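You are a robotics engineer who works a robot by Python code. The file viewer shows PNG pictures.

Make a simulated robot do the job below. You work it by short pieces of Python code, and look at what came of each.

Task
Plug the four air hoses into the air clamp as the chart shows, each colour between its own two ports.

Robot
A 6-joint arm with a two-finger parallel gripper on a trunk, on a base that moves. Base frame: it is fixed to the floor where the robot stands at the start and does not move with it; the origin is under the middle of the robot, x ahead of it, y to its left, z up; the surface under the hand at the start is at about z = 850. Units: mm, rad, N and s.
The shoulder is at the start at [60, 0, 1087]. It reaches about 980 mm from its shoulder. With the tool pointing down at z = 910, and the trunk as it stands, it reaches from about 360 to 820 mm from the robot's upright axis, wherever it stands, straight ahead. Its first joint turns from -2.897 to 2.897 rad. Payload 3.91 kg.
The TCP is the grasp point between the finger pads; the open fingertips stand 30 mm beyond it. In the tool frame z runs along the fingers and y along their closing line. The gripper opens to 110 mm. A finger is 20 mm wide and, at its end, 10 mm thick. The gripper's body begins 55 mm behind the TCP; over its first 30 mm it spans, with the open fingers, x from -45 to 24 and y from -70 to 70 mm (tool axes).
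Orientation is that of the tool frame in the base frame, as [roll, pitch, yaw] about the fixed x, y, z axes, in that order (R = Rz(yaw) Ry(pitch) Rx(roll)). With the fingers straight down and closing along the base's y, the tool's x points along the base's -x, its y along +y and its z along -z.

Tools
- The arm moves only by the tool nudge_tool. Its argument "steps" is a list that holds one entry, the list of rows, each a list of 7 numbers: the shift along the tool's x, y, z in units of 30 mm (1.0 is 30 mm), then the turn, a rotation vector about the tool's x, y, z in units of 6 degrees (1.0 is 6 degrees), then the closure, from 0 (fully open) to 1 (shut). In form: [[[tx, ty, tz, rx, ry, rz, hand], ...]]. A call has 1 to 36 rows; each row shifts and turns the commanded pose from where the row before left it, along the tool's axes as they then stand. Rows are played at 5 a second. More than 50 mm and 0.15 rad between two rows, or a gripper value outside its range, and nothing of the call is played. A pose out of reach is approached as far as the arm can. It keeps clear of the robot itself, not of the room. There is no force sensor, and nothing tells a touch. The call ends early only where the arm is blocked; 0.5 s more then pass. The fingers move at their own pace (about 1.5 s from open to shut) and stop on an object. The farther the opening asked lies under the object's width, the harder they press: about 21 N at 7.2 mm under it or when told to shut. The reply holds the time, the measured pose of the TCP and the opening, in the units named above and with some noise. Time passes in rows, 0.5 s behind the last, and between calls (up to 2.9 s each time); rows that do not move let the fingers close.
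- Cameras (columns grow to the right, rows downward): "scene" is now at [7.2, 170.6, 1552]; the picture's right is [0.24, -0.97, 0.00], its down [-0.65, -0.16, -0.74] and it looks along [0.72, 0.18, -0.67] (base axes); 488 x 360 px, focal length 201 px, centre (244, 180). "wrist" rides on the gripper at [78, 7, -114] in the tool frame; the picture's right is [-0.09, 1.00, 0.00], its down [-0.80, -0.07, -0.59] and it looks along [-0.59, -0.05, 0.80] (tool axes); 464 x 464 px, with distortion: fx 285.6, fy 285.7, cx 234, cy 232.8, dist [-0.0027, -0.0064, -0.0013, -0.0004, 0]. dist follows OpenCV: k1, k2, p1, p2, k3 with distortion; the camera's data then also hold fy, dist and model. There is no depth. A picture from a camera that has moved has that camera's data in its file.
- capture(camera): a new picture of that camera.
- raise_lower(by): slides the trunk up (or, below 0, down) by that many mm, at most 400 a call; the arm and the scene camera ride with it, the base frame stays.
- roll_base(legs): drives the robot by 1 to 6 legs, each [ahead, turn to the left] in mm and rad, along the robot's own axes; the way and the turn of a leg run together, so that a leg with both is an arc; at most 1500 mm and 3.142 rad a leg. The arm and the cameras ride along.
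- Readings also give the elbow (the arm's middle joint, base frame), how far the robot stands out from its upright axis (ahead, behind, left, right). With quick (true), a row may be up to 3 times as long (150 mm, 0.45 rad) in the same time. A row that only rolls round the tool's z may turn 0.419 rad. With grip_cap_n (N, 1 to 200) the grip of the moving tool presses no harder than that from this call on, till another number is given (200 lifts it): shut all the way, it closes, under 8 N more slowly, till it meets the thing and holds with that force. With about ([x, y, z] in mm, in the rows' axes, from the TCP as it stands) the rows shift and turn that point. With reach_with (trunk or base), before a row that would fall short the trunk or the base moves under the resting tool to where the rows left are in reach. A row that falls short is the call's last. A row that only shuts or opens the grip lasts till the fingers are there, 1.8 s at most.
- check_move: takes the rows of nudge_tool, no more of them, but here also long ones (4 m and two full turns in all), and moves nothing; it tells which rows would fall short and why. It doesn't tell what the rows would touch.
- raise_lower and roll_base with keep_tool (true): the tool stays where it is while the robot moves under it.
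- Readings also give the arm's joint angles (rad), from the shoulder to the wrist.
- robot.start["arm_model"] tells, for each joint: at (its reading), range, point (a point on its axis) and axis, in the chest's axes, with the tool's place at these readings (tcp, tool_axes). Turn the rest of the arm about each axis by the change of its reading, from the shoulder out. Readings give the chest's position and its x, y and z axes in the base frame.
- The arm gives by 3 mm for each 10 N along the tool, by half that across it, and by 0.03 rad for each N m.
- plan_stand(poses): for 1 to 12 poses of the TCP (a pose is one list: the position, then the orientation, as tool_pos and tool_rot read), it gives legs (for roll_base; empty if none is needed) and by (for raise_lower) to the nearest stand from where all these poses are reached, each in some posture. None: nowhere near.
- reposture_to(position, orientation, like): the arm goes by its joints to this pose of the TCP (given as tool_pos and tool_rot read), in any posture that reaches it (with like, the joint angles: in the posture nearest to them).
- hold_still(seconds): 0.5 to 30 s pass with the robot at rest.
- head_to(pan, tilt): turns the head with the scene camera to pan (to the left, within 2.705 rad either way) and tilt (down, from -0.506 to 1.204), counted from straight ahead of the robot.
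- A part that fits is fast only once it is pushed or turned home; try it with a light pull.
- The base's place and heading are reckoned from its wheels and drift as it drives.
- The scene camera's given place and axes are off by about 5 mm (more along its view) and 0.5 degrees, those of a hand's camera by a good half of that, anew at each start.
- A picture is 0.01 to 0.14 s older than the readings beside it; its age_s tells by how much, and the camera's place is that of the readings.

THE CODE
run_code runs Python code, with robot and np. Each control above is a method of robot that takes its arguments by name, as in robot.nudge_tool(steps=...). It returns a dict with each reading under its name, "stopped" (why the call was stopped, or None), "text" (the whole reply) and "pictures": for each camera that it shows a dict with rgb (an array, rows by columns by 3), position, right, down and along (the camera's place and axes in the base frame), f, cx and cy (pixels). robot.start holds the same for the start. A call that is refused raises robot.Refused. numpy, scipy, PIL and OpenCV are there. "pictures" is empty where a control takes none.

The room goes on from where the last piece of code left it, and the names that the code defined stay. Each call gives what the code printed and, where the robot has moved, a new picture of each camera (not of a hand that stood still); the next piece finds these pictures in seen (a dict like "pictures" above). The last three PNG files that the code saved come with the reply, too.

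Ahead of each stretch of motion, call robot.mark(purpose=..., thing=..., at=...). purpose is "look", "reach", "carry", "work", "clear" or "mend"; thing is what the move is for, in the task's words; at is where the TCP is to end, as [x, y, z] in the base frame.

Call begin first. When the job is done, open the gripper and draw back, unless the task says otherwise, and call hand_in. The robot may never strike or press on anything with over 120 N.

Request:
begin()

```text
The code runs in /workdir/runs/start0.
time_s: 0.0
tool_pos: [498.0, -14.8, 1336.3]
tool_rot: [-3.14, 0.0, 3.141]
width: 109.8
joint angles: [0.035, 0.086, 0.0, 1.422, 0.0, 1.632, -0.035]
elbow: [131.3, -1.7, 1481.6]
trunk travel left (down, up): [-512.0, 98.0]
robot x, y, heading: [0.5, 1.1, -0.005]
stands out: [544.0, 260.0, 263.0, 263.0]
chest position: [0.6, 0.0, 1085.9]
chest axes: [[1.0, 0.0, -0.0001], [0.0, 1.0, 0.0], [0.0001, 0.0, 1.0]]
head pan, tilt: [0.241, 0.737]
at 0 s; pictures: scene, wrist
```

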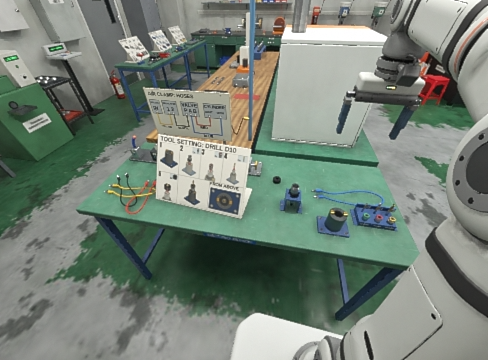

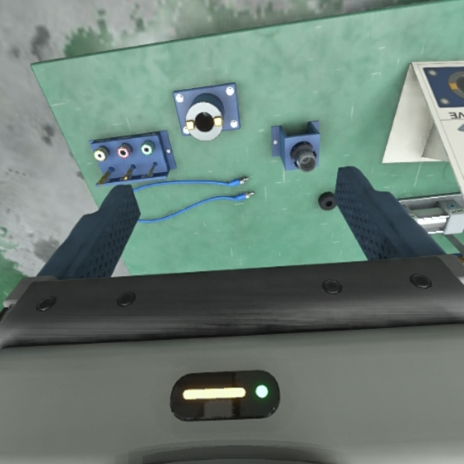

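```python
import cv2, json
from PIL import Image
print(robot.start.keys())
for k,v in robot.start.items():
    if k not in('pictures',): print(k, v)
for k,p in robot.start['pictures'].items():
    print(k,{a:b for a,b in p.items() if a!='rgb'})
def save(rgb,name,box=None,s=3):
    im=Image.fromarray(np.asarray(rgb).astype(np.uint8))
    if box: im=im.crop(box)
    im=im.resize((int(im.width*s),int(im.height*s)),Image.LANCZOS)
    im.save(name)
P=robot.start['pictures']
save(P['scene']['rgb'],'a.png',(60,70,300,250),6)
save(P['scene']['rgb'],'b.png',(240,140,440,280),6)
save(P['wrist']['rgb'],'c.png',None,3)
```

```text
dict_keys(['stopped', 'text', 'time_s', 'tool_pos', 'tool_rot', 'width', 'joint angles', 'elbow', 'trunk travel left (down, up)', 'robot x, y, heading', 'stands out', 'chest position', 'chest axes', 'head pan, tilt', 'pictures', 'arm_model'])
stopped None
text time_s: 0.0
tool_pos: [498.0, -14.8, 1336.3]
tool_rot: [-3.14, 0.0, 3.141]
width: 109.8
joint angles: [0.035, 0.086, 0.0, 1.422, 0.0, 1.632, -0.035]
elbow: [131.3, -1.7, 1481.6]
trunk travel left (down, up): [-512.0, 98.0]
robot x, y, heading: [0.5, 1.1, -0.005]
stands out: [544.0, 260.0, 263.0, 263.0]
chest position: [0.6, 0.0, 1085.9]
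chest axes: [[1.0, 0.0, -0.0001], [0.0, 1.0, 0.0], [0.0001, 0.0, 1.0]]
head pan, tilt: [0.241, 0.737]
time_s 0.0
tool_pos [498.0, -14.8, 1336.3]
tool_rot [-3.14, 0.0, 3.141]
width 109.8
joint angles [0.035, 0.086, 0.0, 1.422, 0.0, 1.632, -0.035]
elbow [131.3, -1.7, 1481.6]
trunk travel left (down, up) [-512.0, 98.0]
robot x, y, heading [0.5, 1.1, -0.005]
stands out [544.0, 260.0, 263.0, 263.0]
chest position [0.6, 0.0, 1085.9]
chest axes [[1.0, 0.0, -0.0001], [0.0, 1.0, 0.0], [0.0001, 0.0, 1.0]]
head pan, tilt [0.241, 0.737]
arm_model {'at': [0.03421, 0.08587, 0.0, 1.42297, -0.00017, 1.63258, -0.03421], 'range': [[-2.86234, 2.86234], [-1.46608, 2.05949], [0.0, 0.0], [0.03491, 2.56563], [-2.86234, 2.86234], [-2.00713, 2.00713], [-3.00197, 3.00197]], 'point': [[59.9, 0.0, -159.8], [59.9, 0.0, 0.2], [70.2, -0.4, 119.7], [131.8, -2.5, 395.4], [247.6, -6.5, 440.5], [498.6, -15.1, 456.1], [498.6, -15.1, 386.1]], 'axis': [[0.0001, 0.0, -1.0], [0.0343, 0.9994, 0.0], [0.0, 0.0, 0.0], [0.0343, 0.9994, 0.0], [0.9975, -0.0342, 0.0619], [0.0343, 0.9994, -0.0001], [0.0001, -0.0001, -1.0]], 'slides': [False, False, False, False, False, False, False], 'tcp': [498.6, -15.1, 251.1], 'tool_axes': [[-1.0, 0.0, -0.0001], [0.0, 1.0, -0.0001], [0.0001, -0.0001, -1.0]]}
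scene {'position': array([   7.2,  170.6, 1552. ]), 'right': array([ 0.2389, -0.971 ,  0.    ]), 'down': array([-0.6529, -0.1607, -0.7402]), 'along': array([ 0.7188,  0.1769, -0.6724]), 'f': 200.6, 'cx': 244.0, 'cy': 180.0, 'age_s': 0.035}
wrist {'position': array([ 420.3,   -8. , 1450.7]), 'right': array([ 8.850e-02,  9.961e-01, -1.000e-04]), 'down': array([ 0.8019, -0.0712,  0.5932]), 'along': array([ 0.5908, -0.0526, -0.805 ]), 'f': 285.6, 'cx': 234.0, 'cy': 232.8, 'fy': 285.7, 'dist': array([-0.0027, -0.0064, -0.0013, -0.0004,  0.    ]), 'model': 'radial', 'age_s': 0.038}
at 0 s; pictures: a.png, b.png, c.png
```

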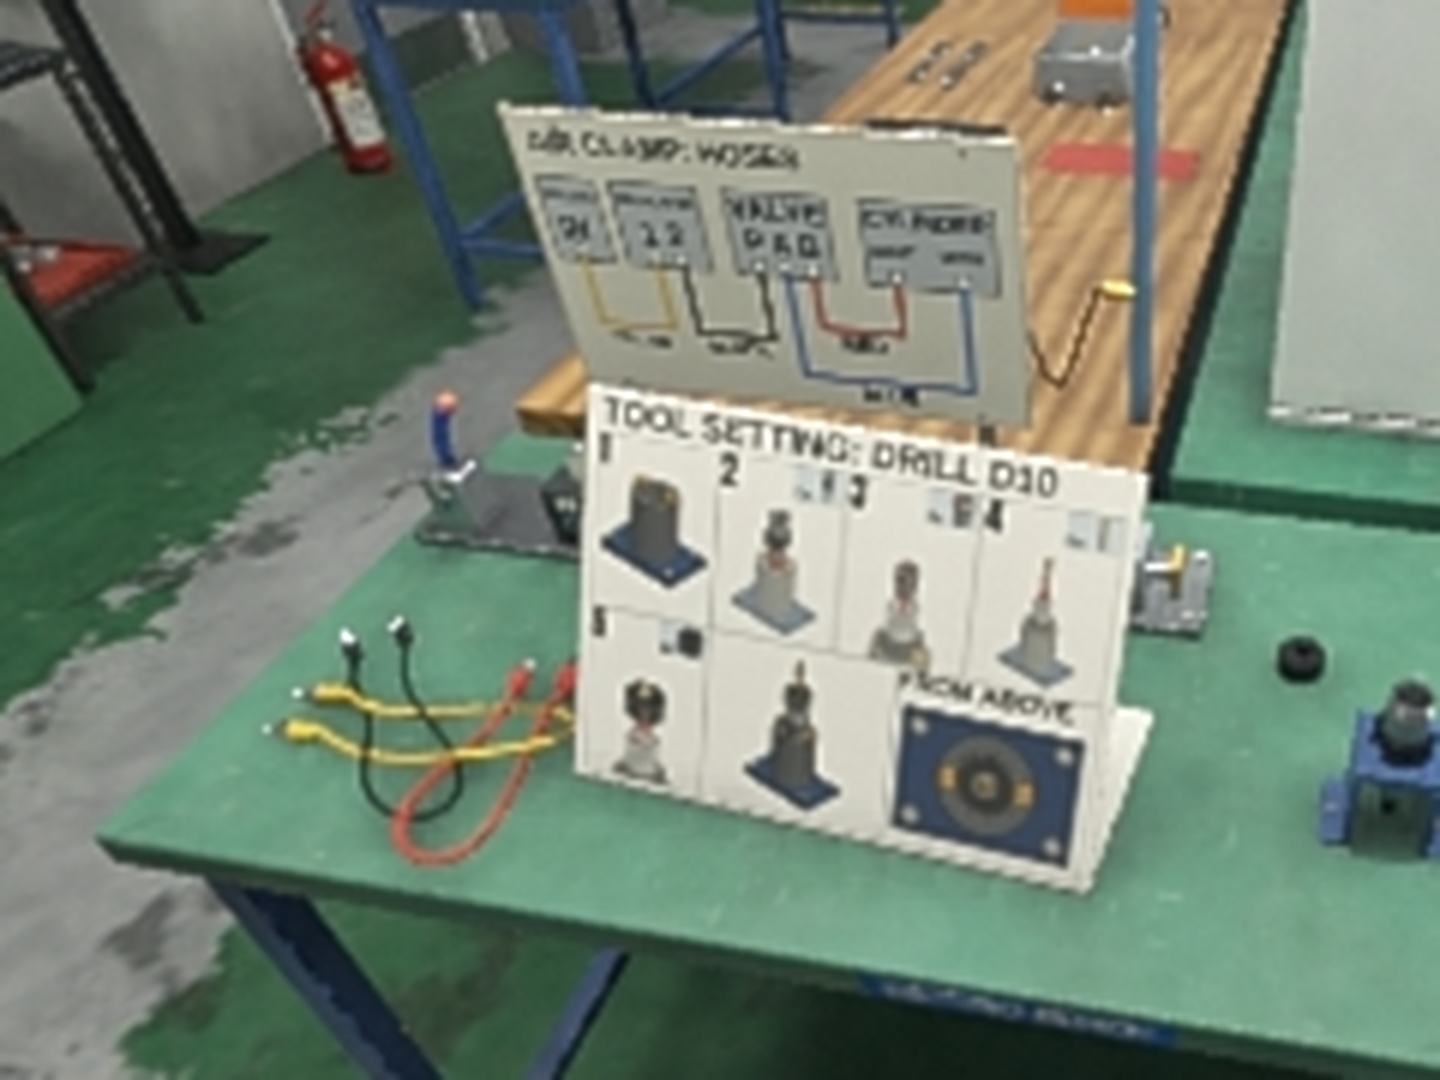

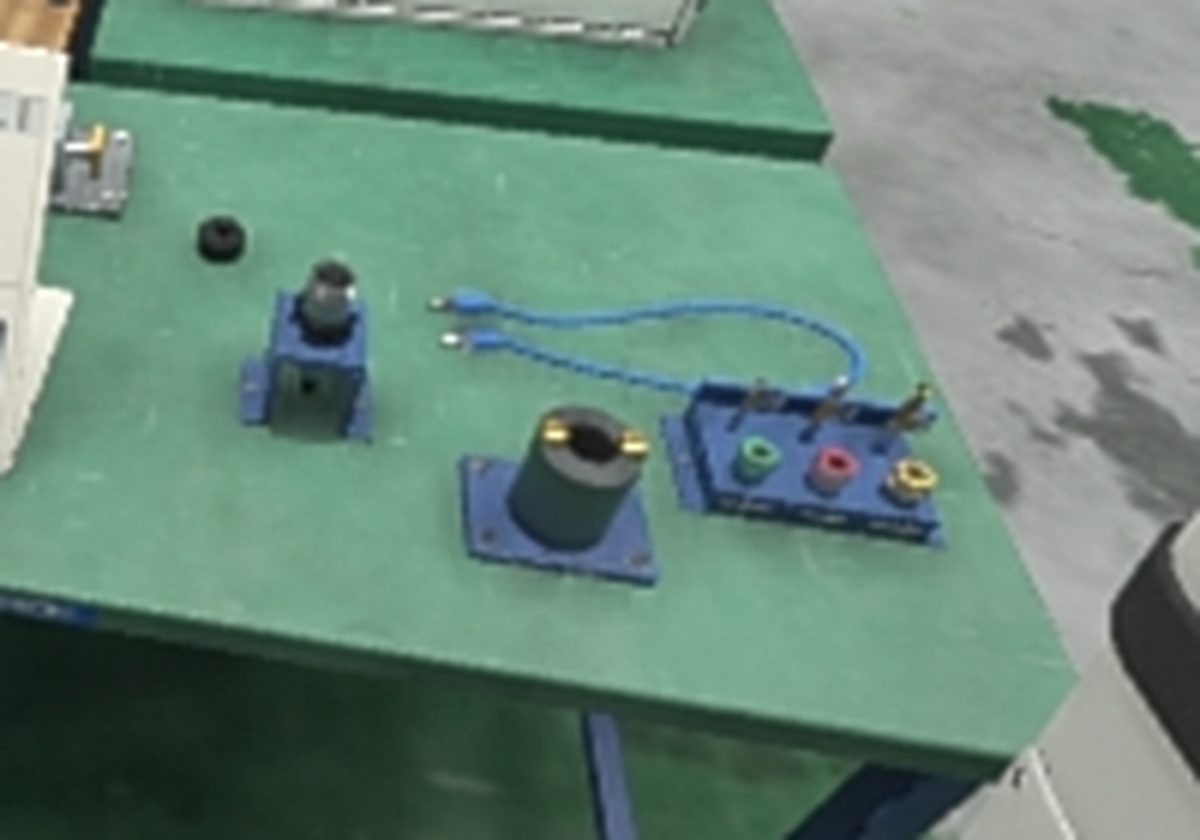

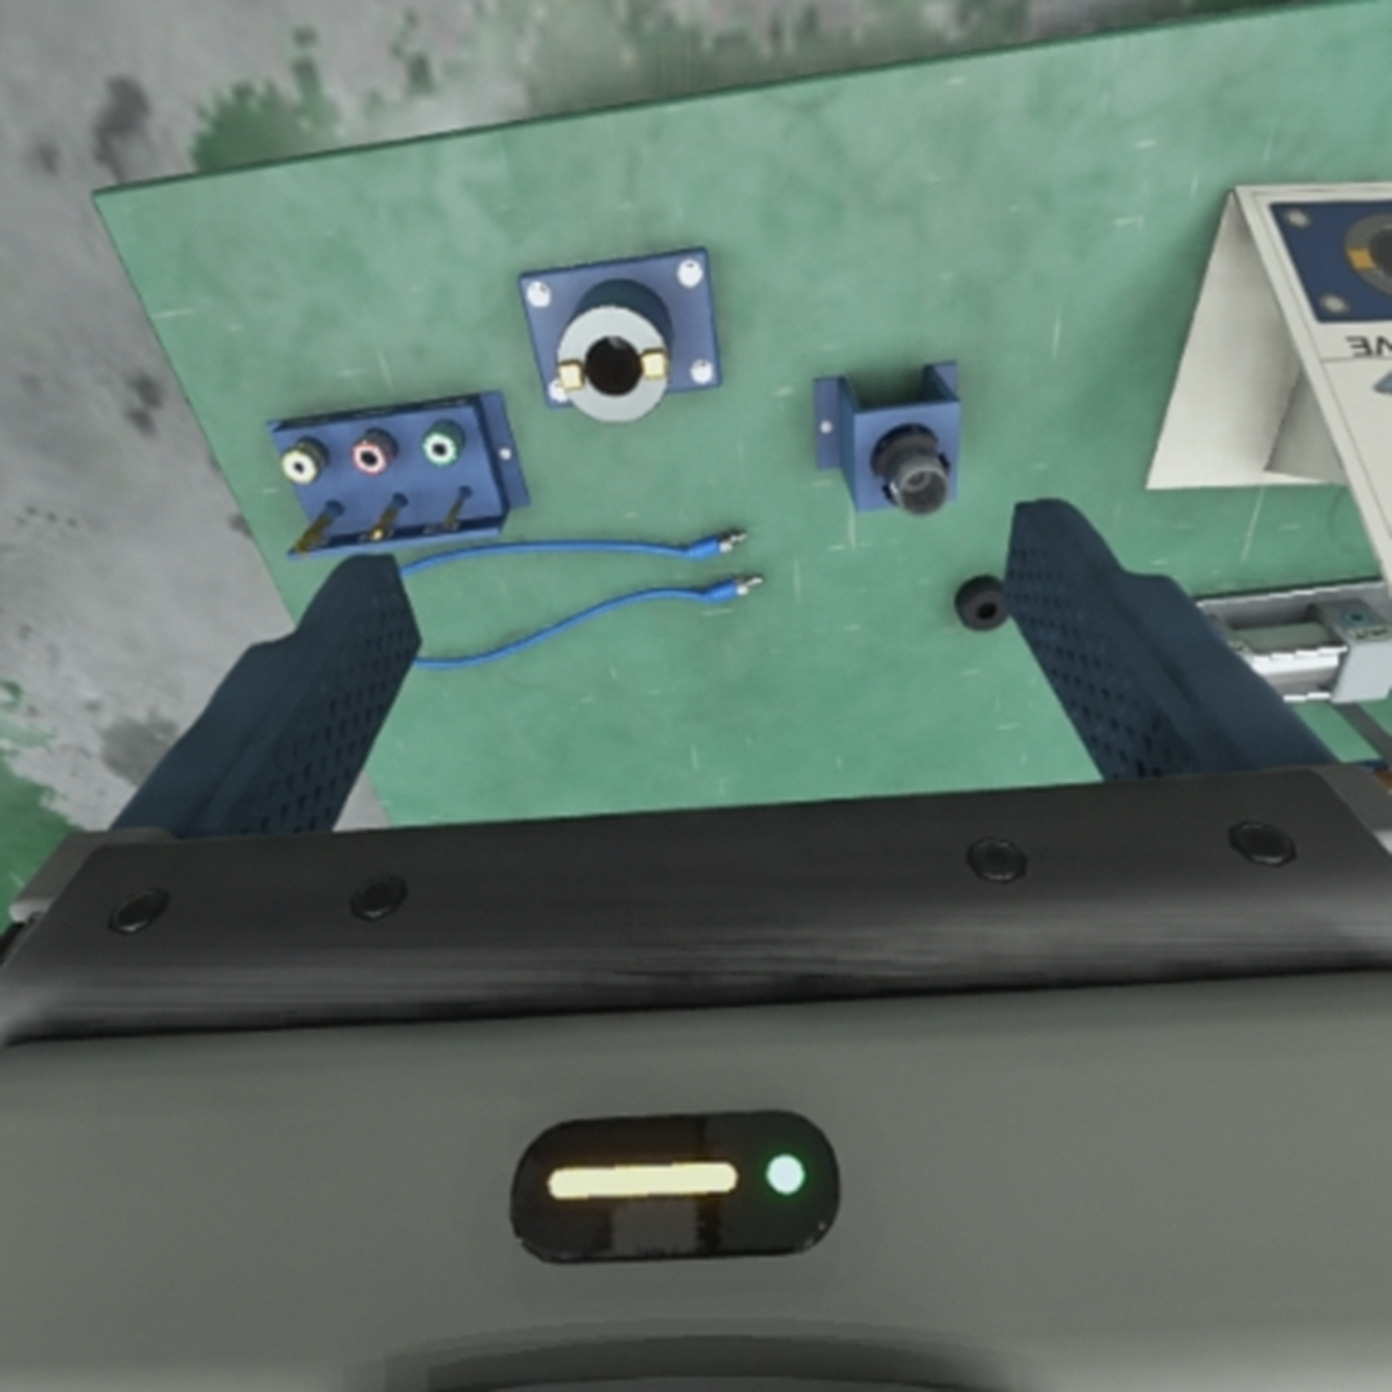

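```python
from scipy.spatial.transform import Rotation as Rot
def ray(p,u,v):
    fx=p['f']; fy=p.get('fy',fx)
    if 'dist' in p:
        K=np.array([[fx,0,p['cx']],[0,fy,p['cy']],[0,0,1.]])
        x,y=cv2.undistortPoints(np.array([[[u,v]]],float),K,np.array(p['dist'],float))[0,0]
    else:
        x=(u-p['cx'])/fx; y=(v-p['cy'])/fy
    d=np.array(p['along'])+x*np.array(p['right'])+y*np.array(p['down'])
    return np.array(p['position'],float), d/np.linalg.norm(d)
def onz(p,u,v,z=850):
    o,d=ray(p,u,v); return o+d*(z-o[2])/d[2]
def proj(p,X):
    X=np.atleast_2d(np.array(X,float))-p['position']
    c=np.stack([X@p['right'],X@p['down'],X@p['along']],1)
    fx=p['f']; fy=p.get('fy',fx)
    K=np.array([[fx,0,p['cx']],[0,fy,p['cy']],[0,0,1.]])
    uv,_=cv2.projectPoints(c,np.zeros(3),np.zeros(3),K,np.array(p.get('dist',np.zeros(5)),float))
    return uv[:,0,:].squeeze()
def tri(obs):
    A=np.zeros((3,3));b=np.zeros(3)
    for p,u,v in obs:
        o,d=ray(p,u,v); M=np.eye(3)-np.outer(d,d); A+=M; b+=M@o
    X=np.linalg.solve(A,b)
    return X,[np.round(proj(p,X)-[u,v],1) for p,u,v in obs]
np.set_printoptions(precision=1,suppress=True)
S=P['scene'];W=P['wrist']
def a2(u,v): return 60+u/6-.5,70+v/6-.5
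def b2(u,v): return 240+u/6-.5,140+v/6-.5
for n,uv in dict(tableFL=(100,840),cardL=(578,772),cardR=(1090,890),cardRback=(1152,712),plateL=(418,540),plateR=(1203,635),yel1=(320,692),yel2=(295,731),blk1=(350,650),blk2=(400,630),red1=(520,680),red2=(567,675),redloop=(430,860),tabBL=(510,435)).items():
    print(n,onz(S,*a2(*uv)))
for n,uv in dict(blue1=(470,302),blue2=(485,340),tabFR=(1010,760),tabBR=(830,165),nut=(222,245)).items():
    print(n,onz(S,*b2(*uv)))
for n,uv in dict(blue1=(715,591),blue2=(702,547),tabFR=(97,195),cardR=(1235,187),cardRb=(1148,488),nut=(980,600)).items():
    print(n,onz(W,uv[0]/3,uv[1]/3))
print(tri([(S,*b2(470,302)),(W,715/3,591/3)]))
print(tri([(S,*a2(1090,890)),(W,1235/3,187/3)]))
print(tri([(S,*a2(1152,712)),(W,1148/3,488/3)]))
```

```text
tableFL [ 387.2 1038.3  850. ]
cardL [533.8 729.9 850. ]
cardR [519.3 309.2 850. ]
cardRback [707.8 304.6 850. ]
plateL [ 770.4 1051.9  850. ]
plateR [814.1 281.2 850. ]
yel1 [563.4 992.3 850. ]
yel2 [519.  979.4 850. ]
blk1 [ 615.4 1004.6  850. ]
blk2 [649.2 979.8 850. ]
red1 [616.9 837.  850. ]
red2 [632.1 801.5 850. ]
redloop [429.7 787.  850. ]
tabBL [ 962.2 1079.4  850. ]
blue1 [774.6 -16.  850. ]
blue2 [733.2 -26.5 850. ]
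tabFR [ 456.2 -315.1  850. ]
tabBR [1042.  -347.1  850. ]
nut [795.5 190.7 850. ]
blue1 [756.2 -27.5 850. ]
blue2 [716.9 -34.4 850. ]
tabFR [ 449.3 -381.2  850. ]
cardR [506.4 309.3 850. ]
cardRb [698.4 298.  850. ]
nut [783.3 183.9 850. ]
(array([751.5, -19.1, 866.3]), [array([1.6, 1. ]), array([3.5, 1.4])])
(array([505.5, 303.7, 866. ]), [array([0.4, 0.5]), array([1.4, 0.7])])
(array([699.5, 300.2, 854.1]), [array([0.5, 0.7]), array([1.7, 1.1])])
at 0 s; pictures: none, as the robot has not moved
```

```python
robot.mark(purpose="look",thing="air clamp and hoses",at=[498,-15,1336])
r=robot.head_to(pan=0.95,tilt=0.75)
print(r['text'])
c=robot.capture(camera='scene'); S1=c['pictures']['scene']
print({a:b for a,b in S1.items() if a!='rgb'})
save(S1['rgb'],'a.png',None,3)
```

```text
time_s: 1.5
tool_pos: [498.0, -14.8, 1336.3]
tool_rot: [-3.14, 0.0, 3.141]
width: 109.8
joint angles: [0.035, 0.086, 0.0, 1.422, 0.0, 1.632, -0.035]
elbow: [131.3, -1.7, 1481.6]
trunk travel left (down, up): [-512.0, 98.0]
robot x, y, heading: [0.5, 1.1, -0.005]
stands out: [544.0, 260.0, 284.0, 263.0]
chest position: [0.6, 0.0, 1085.9]
chest axes: [[1.0, 0.0, -0.0001], [0.0, 1.0, 0.0], [0.0001, 0.0, 1.0]]
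head pan, tilt: [0.949, 0.749]
{'position': array([ -26.6,  219.6, 1551. ]), 'right': array([ 0.8, -0.6, -0. ]), 'down': array([-0.4, -0.6, -0.7]), 'along': array([ 0.4,  0.6, -0.7]), 'f': 200.6, 'cx': 244.0, 'cy': 180.0, 'age_s': 0.041}
at 1 s; pictures: scene, wrist, a.png
```

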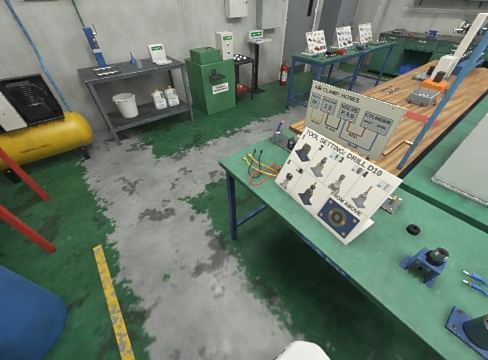

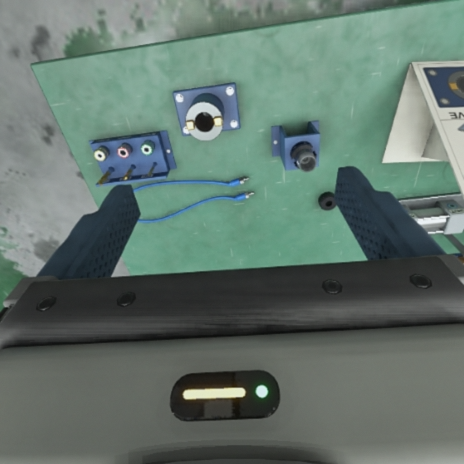

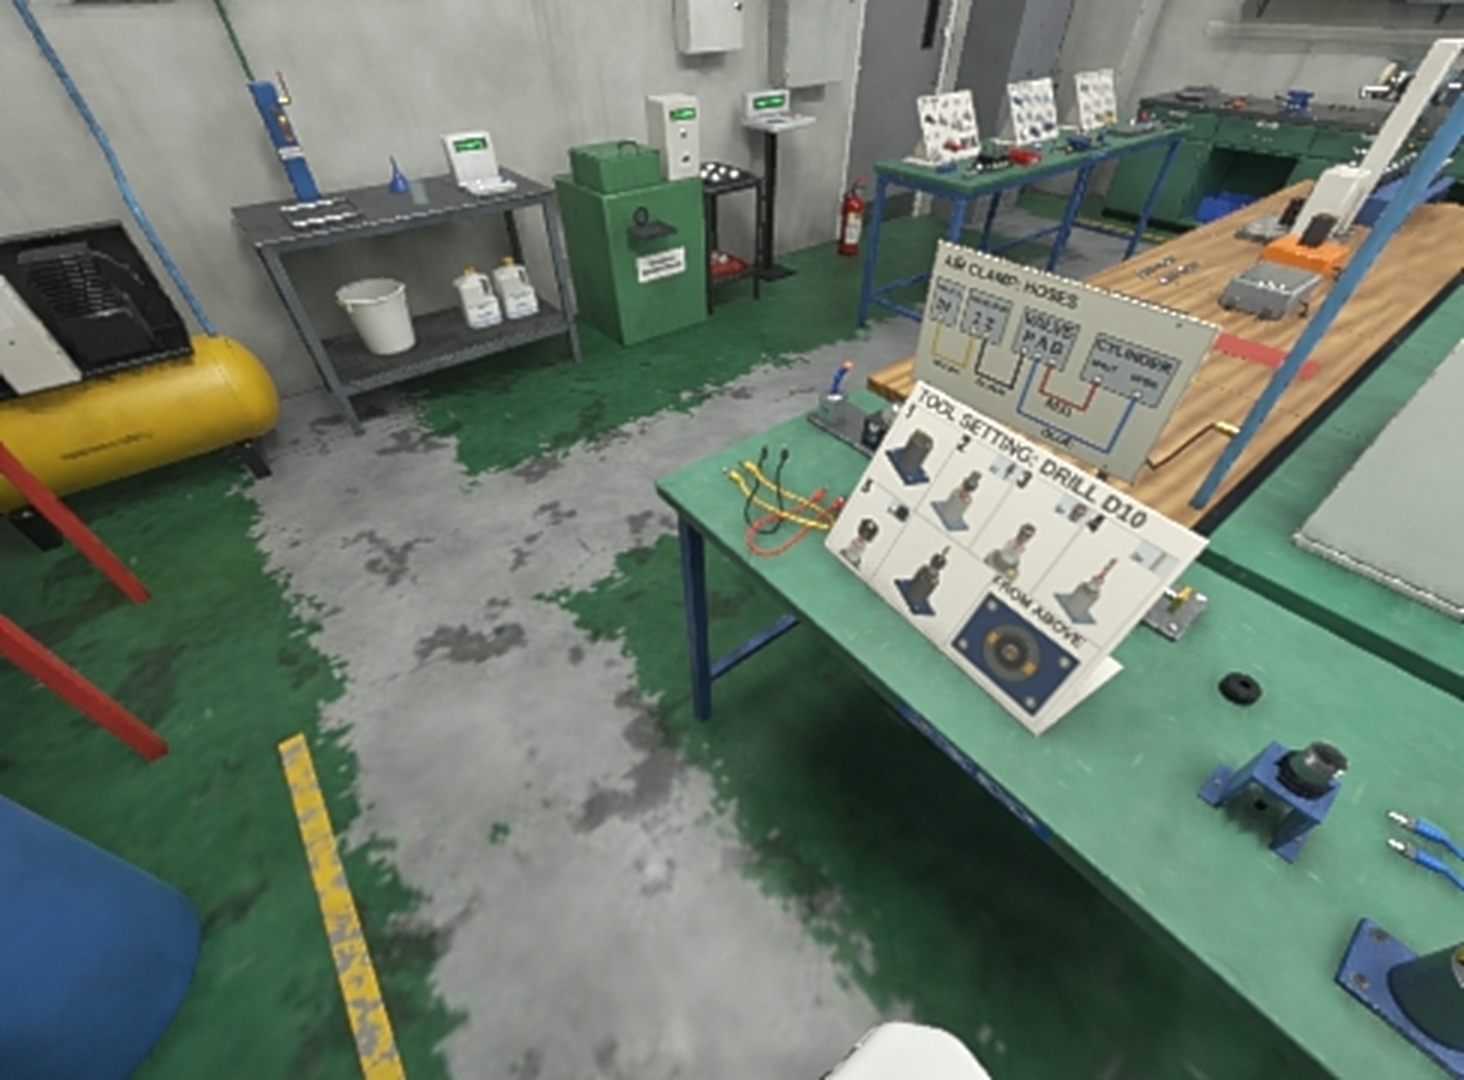

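```python
np.set_printoptions(precision=2,suppress=True,linewidth=150)
def c3(u,v,s=3): return (u+.5)/s-.5,(v+.5)/s-.5
for n,uv in dict(drum=(200,940),drum2=(130,1075),red1=(165,752),red2=(148,598),stripe=(290,738),stripe2=(380,1075),leg=(702,716),comp=(262,475),shelf=(358,430),shelf2=(578,360),green=(625,345)).items():
    print(n,onz(S1,*c3(*uv),z=0))
for n,uv in dict(tabFL=(657,484),tabF=(1290,1050),cardL=(825,543),cardR=(1038,735),plateL=(808,418),plateR=(1172,638),plateRb=(1208,603)).items():
    print(n,onz(S1,*c3(*uv)))
print('card TL',tri([(S,*a2(590,385)),(S1,*c3(920,381))]))
print('card TR',tri([(S,*a2(1148,472)),(S1,*c3(1210,540))]))
print('chart TL',tri([(S,*a2(500,103)),(S1,*c3(940,240))]))
print('chart TR',tri([(S,*a2(1018,135)),(S1,*c3(1220,325))]))
# card top corners assuming they lie over the card's side edges
for uv,yy in (((590,385),725),((1148,472),303)):
    o,d=ray(S,*a2(*uv)); print(o+d*(yy-o[1])/d[1])
for xx in (900,950,1000):
  for uv in ((500,103),(1018,135),(1030,425)):
    o,d=ray(S,*a2(*uv)); print(xx,o+d*(xx-o[0])/d[0])
print(onz(S,250,315,z=300),onz(S,250,315,z=200),onz(S1,300,342,z=300),onz(S1,300,342,z=200))
print(tri([(S,252,314),(S1,303,342)]))
```

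```text
drum [-767.31 1208.38    0.  ]
drum2 [-889.77 1020.4    -0.  ]
red1 [-821.46 1791.75    0.  ]
red2 [-857.82 2511.3     0.  ]
stripe [-536.05 1638.9     0.  ]
stripe2 [-495.96  738.64    0.  ]
leg [ 439.84 1025.28    0.  ]
comp [-457.95 3089.82    0.  ]
shelf [ -48.46 3231.53    0.  ]
shelf2 [1103.26 3288.82    0.  ]
green [1407.02 3304.44    0.  ]
tabFL [ 386.88 1046.32  850.  ]
tabF [428.11  -2.25 850.  ]
cardL [536.43 737.19 850.  ]
cardR [516.38 312.86 850.  ]
plateL [ 775.83 1058.74  850.  ]
plateR [811.42 291.29 850.  ]
plateRb [925.01 292.92 850.  ]
card TL (array([ 696.97,  738.16, 1101.57]), [array([-0. , -0.1]), array([-0. ,  0.1])])
card TR (array([ 691.57,  310.17, 1094.95]), [array([-0., -0.]), array([-0. ,  0.1])])
chart TL (array([ 956.91,  951.12, 1207.53]), [array([-0.1, -0.2]), array([-0. ,  0.2])])
chart TR (array([ 983.13,  485.96, 1207.47]), [array([0. , 0.2]), array([ 0.1, -0.2])])
[ 680.96  725.   1111.51]
[ 656.63  303.   1118.08]
900 [ 900.    904.33 1227.37]
900 [ 900.    459.17 1237.67]
900 [900.   460.97 987.95]
950 [ 950.    945.42 1209.19]
950 [ 950.    475.33 1220.07]
950 [950.   477.23 956.36]
1000 [1000.    986.51 1191.01]
1000 [1000.    491.49 1202.47]
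1000 [1000.    493.49  924.77]
[313.7  213.07 300.  ] [338.18 216.46 200.  ] [300.79 205.58 300.  ] [326.96 204.46 200.  ]
(array([301.42, 200.08, 358.76]), [array([0.2, 1.1]), array([ 0.4, -1.2])])
at 1 s; pictures: none, as the robot has not moved
```

```python
AM=robot.start['arm_model']
q0=np.array(AM['at']);PT=np.array(AM['point']);AX=np.array(AM['axis']);RG=np.array(AM['range'])
IDX=[0,1,3,4,5,6]
def fk_chest(q):
    R=np.eye(3);t=np.zeros(3);pts=[];axs=[]
    for i in range(7):
        p=R@PT[i]+t; pts.append(p)
        if i==2: axs.append(np.zeros(3)); continue
        a=R@AX[i]/np.linalg.norm(AX[i]); axs.append(a)
        Q=Rot.from_rotvec(a*(q[i]-q0[i])).as_matrix()
        R=Q@R; t=Q@(t-p)+p
    return R@np.array(AM['tcp'])+t, R@np.array(AM['tool_axes']).T, np.array(pts), np.array(axs)
def fk(q,ch):
    cp,cR=ch; p,R,pts,axs=fk_chest(q)
    return cp+cR@p, cR@R, cp+pts@cR.T, axs@cR.T
def chest(r): return np.array(r['chest position'],float), np.array(r['chest axes'],float).T
def mkchest(x,y,h,z): return np.array([x,y,z],float), Rot.from_euler('z',h).as_matrix()
def ik(p,R,q,ch,it=60):
    q=np.array(q,float)
    for _ in range(it):
        P_,R_,pts,axs=fk(q,ch)
        e=np.r_[p-P_,200*Rot.from_matrix(R@R_.T).as_rotvec()]
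        if np.linalg.norm(e)<0.05: break
        J=np.array([np.r_[np.cross(axs[i],P_-pts[i]),200*axs[i]] for i in IDX]).T
        dq=J.T@np.linalg.solve(J@J.T+25*np.eye(6),e)
        dq*=min(1,0.3/np.abs(dq).max())
        q[IDX]+=dq
        q=np.clip(q,RG[:,0],RG[:,1])
    return q,np.linalg.norm(e)
def pose(r): return np.array(r['tool_pos'],float),Rot.from_euler('xyz',r['tool_rot']).as_matrix()
print(fk(r['joint angles'],chest(r))[:3])
# distance of silhouette rays from the first joint's axis
for uv in [(432,235),(425,260),(412,272),(385,290),(365,320),(345,355),(450,170),(445,140)]:
    o,d=ray(S,*uv)
    for c0 in ([60,0],):
        tt=np.dot(np.array(c0)-o[:2],d[:2])/np.dot(d[:2],d[:2]); X=o+tt*d
        print(uv,X,np.linalg.norm(X[:2]-c0))
save(S['rgb'],'a.png',(200,0,488,360),3.5)
```

```text
(array([ 499.51,  -15.42, 1337.25]), array([[-1., -0.,  0.],
       [-0.,  1.,  0.],
       [-0.,  0., -1.]]), array([[  60.48,    0.  ,  926.09],
       [  60.5 ,   -0.  , 1086.09],
       [  70.83,   -0.41, 1205.59],
       [ 132.49,   -2.56, 1481.28],
       [ 248.25,   -6.65, 1526.46],
       [ 499.23,  -15.45, 1542.25],
       [ 499.33,  -15.44, 1472.25]]))
(432, 235) [ 118.42   57.41 1424.51] 81.91141769402738
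(425, 260) [ 114.97   48.54 1397.27] 73.33712783527888
(412, 272) [ 114.53   47.58 1376.67] 72.36874936203161
(385, 290) [ 115.28   49.23 1331.57] 74.02113656509329
(365, 320) [ 110.     39.09 1251.85] 63.470099616215116
(345, 355) [  96.07   21.5  1117.35] 41.98765139546728
(450, 170) [ 122.47   76.66 1478.5 ] 98.89205857596608
(445, 140) [ 122.8    89.46 1496.26] 109.29637140379249
at 1 s; pictures: a.png
```

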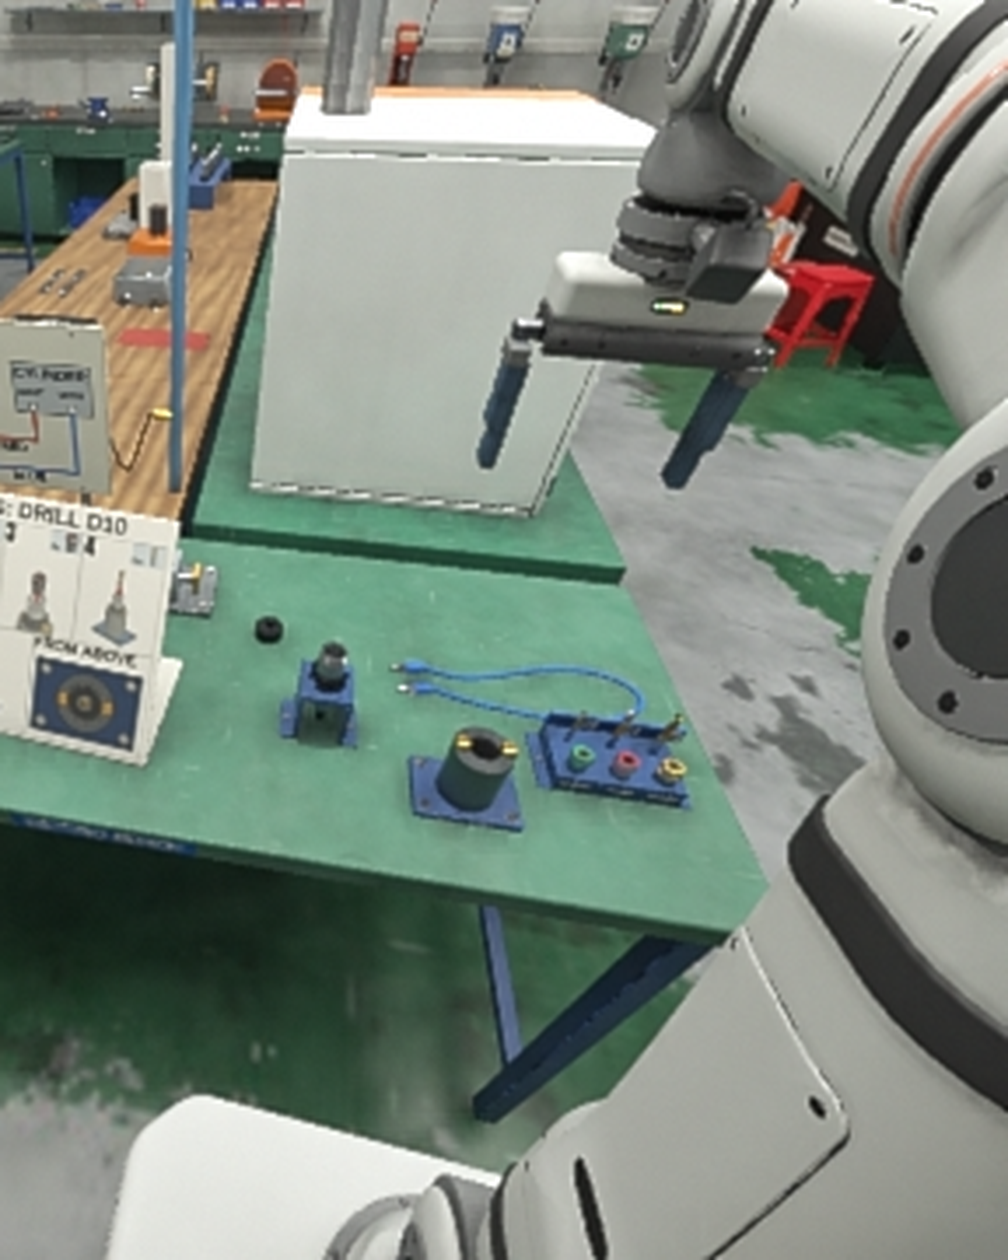

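```python
from scipy.spatial.transform import Slerp
from scipy.interpolate import CubicSpline, PchipInterpolator
class St: pass
G=St(); G.r=r; G.hand=0.0; G.cmd=pose(r); G.log=[]; G.pics=[]
def upd(r):
    G.r=r; return r
def Rtool(heading,tilt,s=1):
    """fingers lean: tool z points down and toward 'heading' by 'tilt' (deg); s=+1: camera (tool +x) on the heading side"""
    h=np.radians(heading);t=np.radians(tilt)
    f=np.array([np.cos(h),np.sin(h),0]);dn=np.array([0,0,-1.])
    z=np.sin(t)*f+np.cos(t)*dn; x=s*(np.cos(t)*f-np.sin(t)*dn)
    return np.stack([x,np.cross(z,x),z],1)
def traj(wps,start=None,v=200,w=0.6,acc=500,nmin=2):
    """smooth pose path through waypoints [(p,R),...]; poses at 5 Hz"""
    p0,R0=start if start is not None else G.cmd
    Ps=[np.array(p0,float)];Rs=[R0]
    for p,R in wps:
        Ps.append(np.array(p,float)); Rs.append(Rs[-1] if R is None else R)
    Ps=np.array(Ps);RR=Rot.from_matrix(np.array(Rs))
    seg=np.array([max(np.linalg.norm(Ps[i+1]-Ps[i]),(RR[i].inv()*RR[i+1]).magnitude()*v/w,1e-3) for i in range(len(Ps)-1)])
    u=np.r_[0,np.cumsum(seg)]
    fp=PchipInterpolator(u,Ps) if len(u)>2 else (lambda x: Ps[0]+np.outer(x/u[-1],Ps[1]-Ps[0]))
    sl=Slerp(u,RR)
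    uu=np.linspace(0,u[-1],600); pp=fp(uu); rr=sl(uu)
    ds=np.maximum(np.linalg.norm(np.diff(pp,axis=0),axis=1),(rr[:-1].inv()*rr[1:]).magnitude()*v/w)+1e-9
    s=np.r_[0,np.cumsum(ds)];L=s[-1]
    ta=min(v/acc,np.sqrt(L/acc)); vv=acc*ta; T=L/vv+ta
    n=max(nmin,int(np.ceil(T*5))); tt=np.arange(1,n+1)*T/n
    ss=np.where(tt<ta,.5*acc*tt**2,np.where(tt>T-ta,L-.5*acc*(T-tt)**2,.5*acc*ta**2+vv*(tt-ta)))
    ui=np.clip(np.interp(ss,s,uu),0,u[-1])
    return list(zip(fp(ui),sl(ui).as_matrix()))
def torows(tr,hand,start=None):
    p,R=start if start is not None else G.cmd; rows=[]
    hs=np.broadcast_to(hand,len(tr))
    for (p1,R1),h in zip(tr,hs):
        rows.append([float(x) for x in np.r_[R.T@(p1-p)/30,Rot.from_matrix(R.T@R1).as_rotvec()/np.radians(6),h]])
        p,R=p1,R1
    return rows
def simq(tr,ch=None,q=None):
    ch=ch or chest(G.r); q=np.array(G.r['joint angles'] if q is None else q,float); out=[];es=[]
    for p,R in tr:
        q,e=ik(p,R,q,ch); out.append(q.copy()); es.append(e)
    return np.array(out),np.array(es)
def brief(r):
    p,R=pose(r); pc,Rc=G.cmd
    print('t',r['time_s'],'pos',p,'w',r['width'],'stopped',r['stopped'],'| meas-cmd',p-pc,np.degrees(Rot.from_matrix(R@Rc.T).as_rotvec()),'| q',r['joint angles'],'chest',r['chest position'])
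def play(tr,hand=None,**kw):
    hand=G.hand if hand is None else hand
    rows=torows(tr,hand)
    for i in range(0,len(rows),36):
        r=upd(robot.nudge_tool(steps=[rows[i:i+36]],**kw))
        G.cmd=tr[min(i+36,len(tr))-1]; G.hand=rows[min(i+36,len(rows))-1][6]
        brief(r); G.log.append((G.cmd,pose(r),r['joint angles'],r['width']))
        if r['stopped']:
            print(r['text']); break
    return r
def snap(cam='wrist',n=4):
    cs=[robot.capture(camera=cam) for _ in range(n)]
    p=dict(cs[-1]['pictures'][cam]); p['rgb']=np.mean([c['pictures'][cam]['rgb'] for c in cs],0).round().astype(np.uint8)
    p['tool']=pose(G.r); p['width']=G.r['width']; p['q']=G.r['joint angles']; p['cmd']=G.cmd; p['id']=len(G.pics); G.pics.append(p); return p
Rl=Rtool(90,50,1)
st=(G.cmd[0]+[0,0,95],G.cmd[1])
tr=traj([((680,530,1245),Rl)],start=st)
qs,es=simq(tr,ch=mkchest(0.6,0,0,1181)); print(len(tr)); print(qs[::2]); print(es.round(1))
tr2=traj([((740,-35,1000),Rl),((740,-35,875),Rl)],start=tr[-1])
qs,es=simq(tr2,ch=mkchest(0.6,0,0,1181),q=qs[-1]); print(len(tr2)); print(qs[::2]); print(es.round(1))
c=robot.capture(camera='wrist'); print(c.keys()); print(c['text'])
```

```text
18
[[ 0.02  0.09  0.    1.42  0.01  1.63  0.  ]
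 [-0.07  0.18  0.    1.38  0.09  1.66  0.26]
 [-0.16  0.28  0.    1.32  0.21  1.65  0.53]
 [-0.23  0.38  0.    1.25  0.34  1.61  0.78]
 [-0.3   0.48  0.    1.18  0.47  1.54  1.01]
 [-0.36  0.59  0.    1.1   0.59  1.45  1.23]
 [-0.42  0.7   0.    1.01  0.69  1.34  1.43]
 [-0.48  0.82  0.    0.88  0.78  1.21  1.64]
 [-0.53  0.95  0.    0.73  0.83  1.11  1.83]]
[0. 0. 0. 0. 0. 0. 0. 0. 0. 0. 0. 0. 0. 0. 0. 0. 0. 0.]
22
[[-0.53  0.95  0.    0.74  0.84  1.09  1.83]
 [-0.44  0.84  0.    0.95  0.89  1.09  1.68]
 [-0.33  0.78  0.    1.09  0.93  1.13  1.54]
 [-0.21  0.74  0.    1.18  0.94  1.19  1.42]
 [-0.09  0.75  0.    1.22  0.93  1.25  1.31]
 [ 0.02  0.79  0.    1.22  0.92  1.31  1.21]
 [ 0.12  0.86  0.    1.19  0.89  1.36  1.13]
 [ 0.21  0.96  0.    1.12  0.86  1.4   1.04]
 [ 0.27  1.09  0.    1.05  0.85  1.39  0.97]
 [ 0.28  1.23  0.    1.    0.86  1.34  0.9 ]
 [ 0.28  1.36  0.    0.91  0.87  1.31  0.86]]
[0. 0. 0. 0. 0. 0. 0. 0. 0. 0. 0. 0. 0. 0. 0. 0. 0. 0. 0. 0. 0. 0.]
dict_keys(['stopped', 'text', 'taken', 'pictures'])
taken
at 1 s; pictures: none, as the robot has not moved
```

```python
robot.mark(purpose="look",thing="ports of the air clamp",at=[680,530,1245])
r=upd(robot.raise_lower(by=95)); print(r['text'])
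G.cmd=pose(r)
r=play(traj([((680,530,1245),Rl)]))
L1=snap(); print({a:b for a,b in L1.items() if a!='rgb'})
save(L1['rgb'],'a.png',(0,0,464,280),3.4)
```

```text
time_s: 3.1
tool_pos: [502.5, -15.1, 1431.4]
tool_rot: [-3.14, 0.0, 3.141]
width: 109.8
joint angles: [0.033, 0.087, 0.0, 1.415, 0.0, 1.639, -0.033]
elbow: [135.4, -0.8, 1574.0]
trunk travel left (down, up): [-607.0, 3.0]
robot x, y, heading: [0.5, 1.1, -0.005]
stands out: [545.0, 260.0, 284.0, 263.0]
chest position: [-0.6, -0.6, 1177.4]
chest axes: [[1.0, 0.0, -0.0003], [0.0, 1.0, -0.0001], [0.0003, 0.0001, 1.0]]
head pan, tilt: [0.949, 0.749]
t 7.2 pos [ 675.3  531.5 1245.8] w 109.8 stopped None | meas-cmd [-4.7  1.5  0.8] [-0.04  0.13 -0.12] | q [-0.545, 0.955, 0.0, 0.719, 0.831, 1.093, 1.862] chest [-0.7, -0.7, 1177.4]
{'position': array([ 683.2,  493.4, 1378.3]), 'right': array([ 1.  , -0.06, -0.07]), 'down': array([-0.07, -0.97, -0.23]), 'along': array([-0.05,  0.24, -0.97]), 'f': 285.6, 'cx': 234.0, 'cy': 232.8, 'fy': 285.7, 'dist': array([-0.  , -0.01, -0.  , -0.  ,  0.  ]), 'model': 'radial', 'age_s': 0.029, 'tool': (array([ 675.3,  531.5, 1245.8]), array([[ 0.  ,  1.  ,  0.  ],
       [ 0.64, -0.  ,  0.77],
       [ 0.77, -0.  , -0.64]])), 'width': 109.8, 'q': [-0.545, 0.955, 0.0, 0.719, 0.831, 1.093, 1.862], 'cmd': (array([ 680.,  530., 1245.]), array([[-0.  ,  1.  ,  0.  ],
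       [ 0.64, -0.  ,  0.77],
       [ 0.77,  0.  , -0.64]])), 'id': 0}
at 7 s; pictures: scene, wrist, a.png
```

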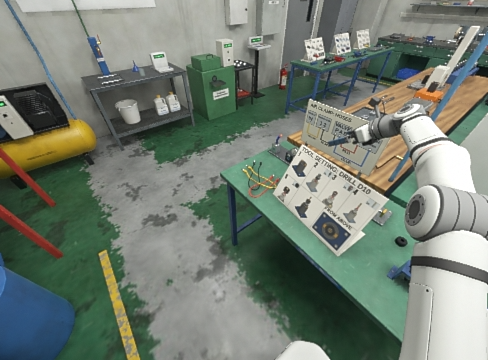

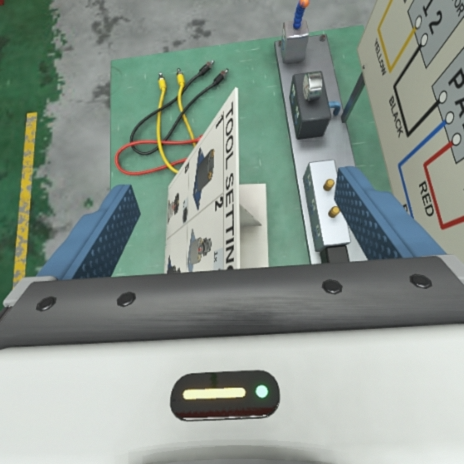

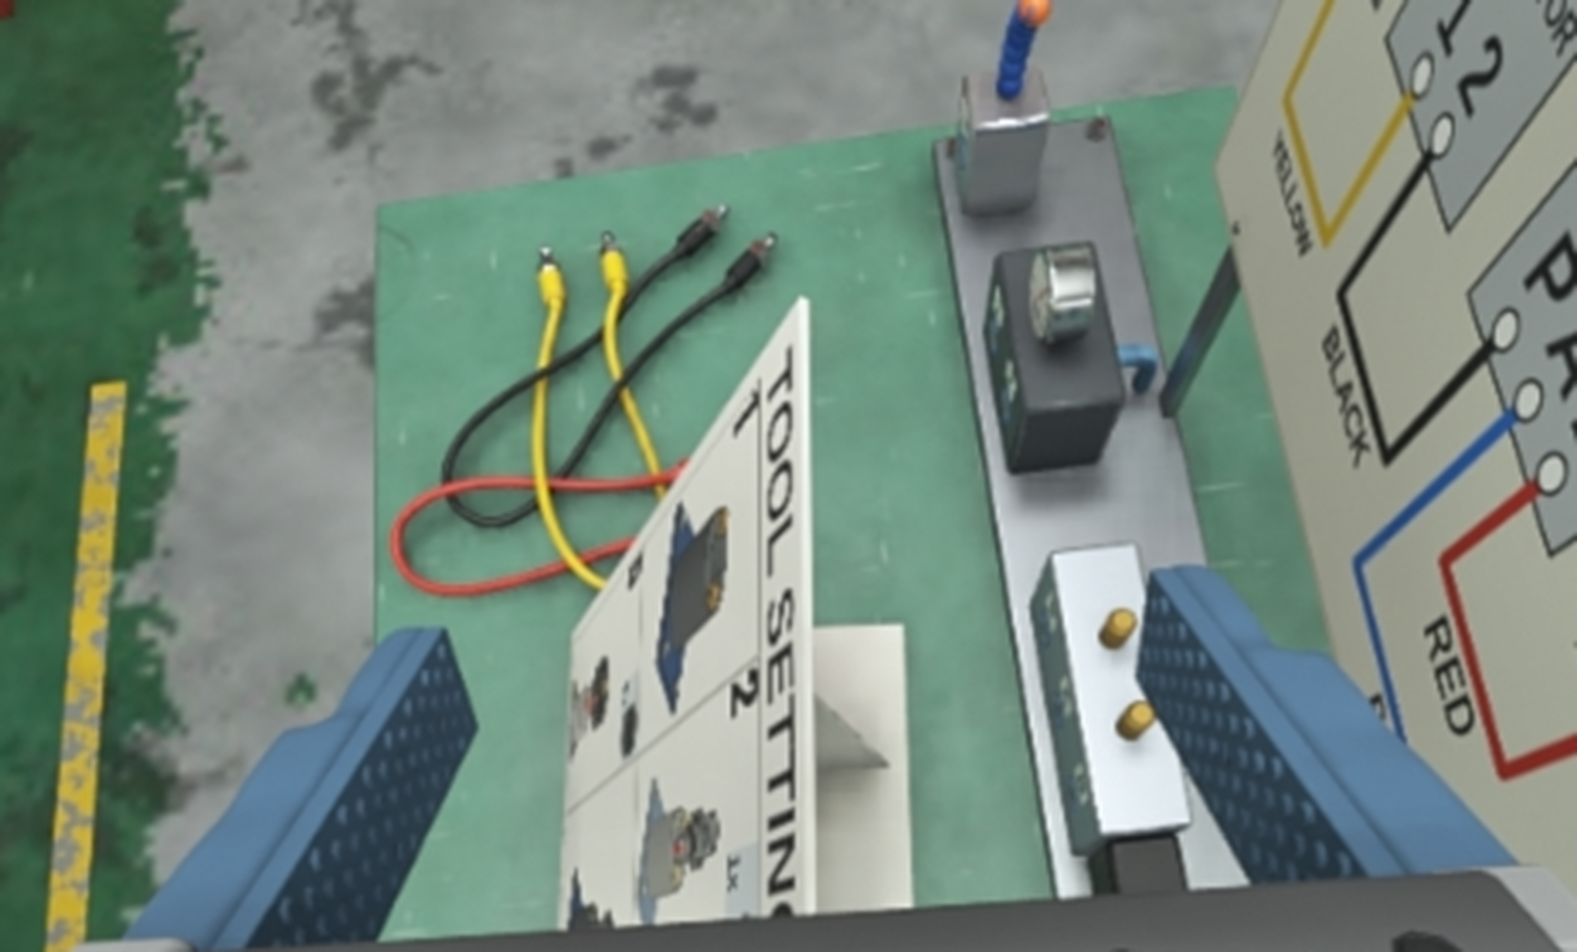

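```python
G.cmd=(pose(G.r)[0],Rl)
save(L1['rgb'],'a.png',(265,0,375,140),9)
save(L1['rgb'],'b.png',(290,150,370,270),10)
save(L1['rgb'],'c.png',(105,50,245,185),9)
```

```text
at 7 s; pictures: a.png, b.png, c.png
```

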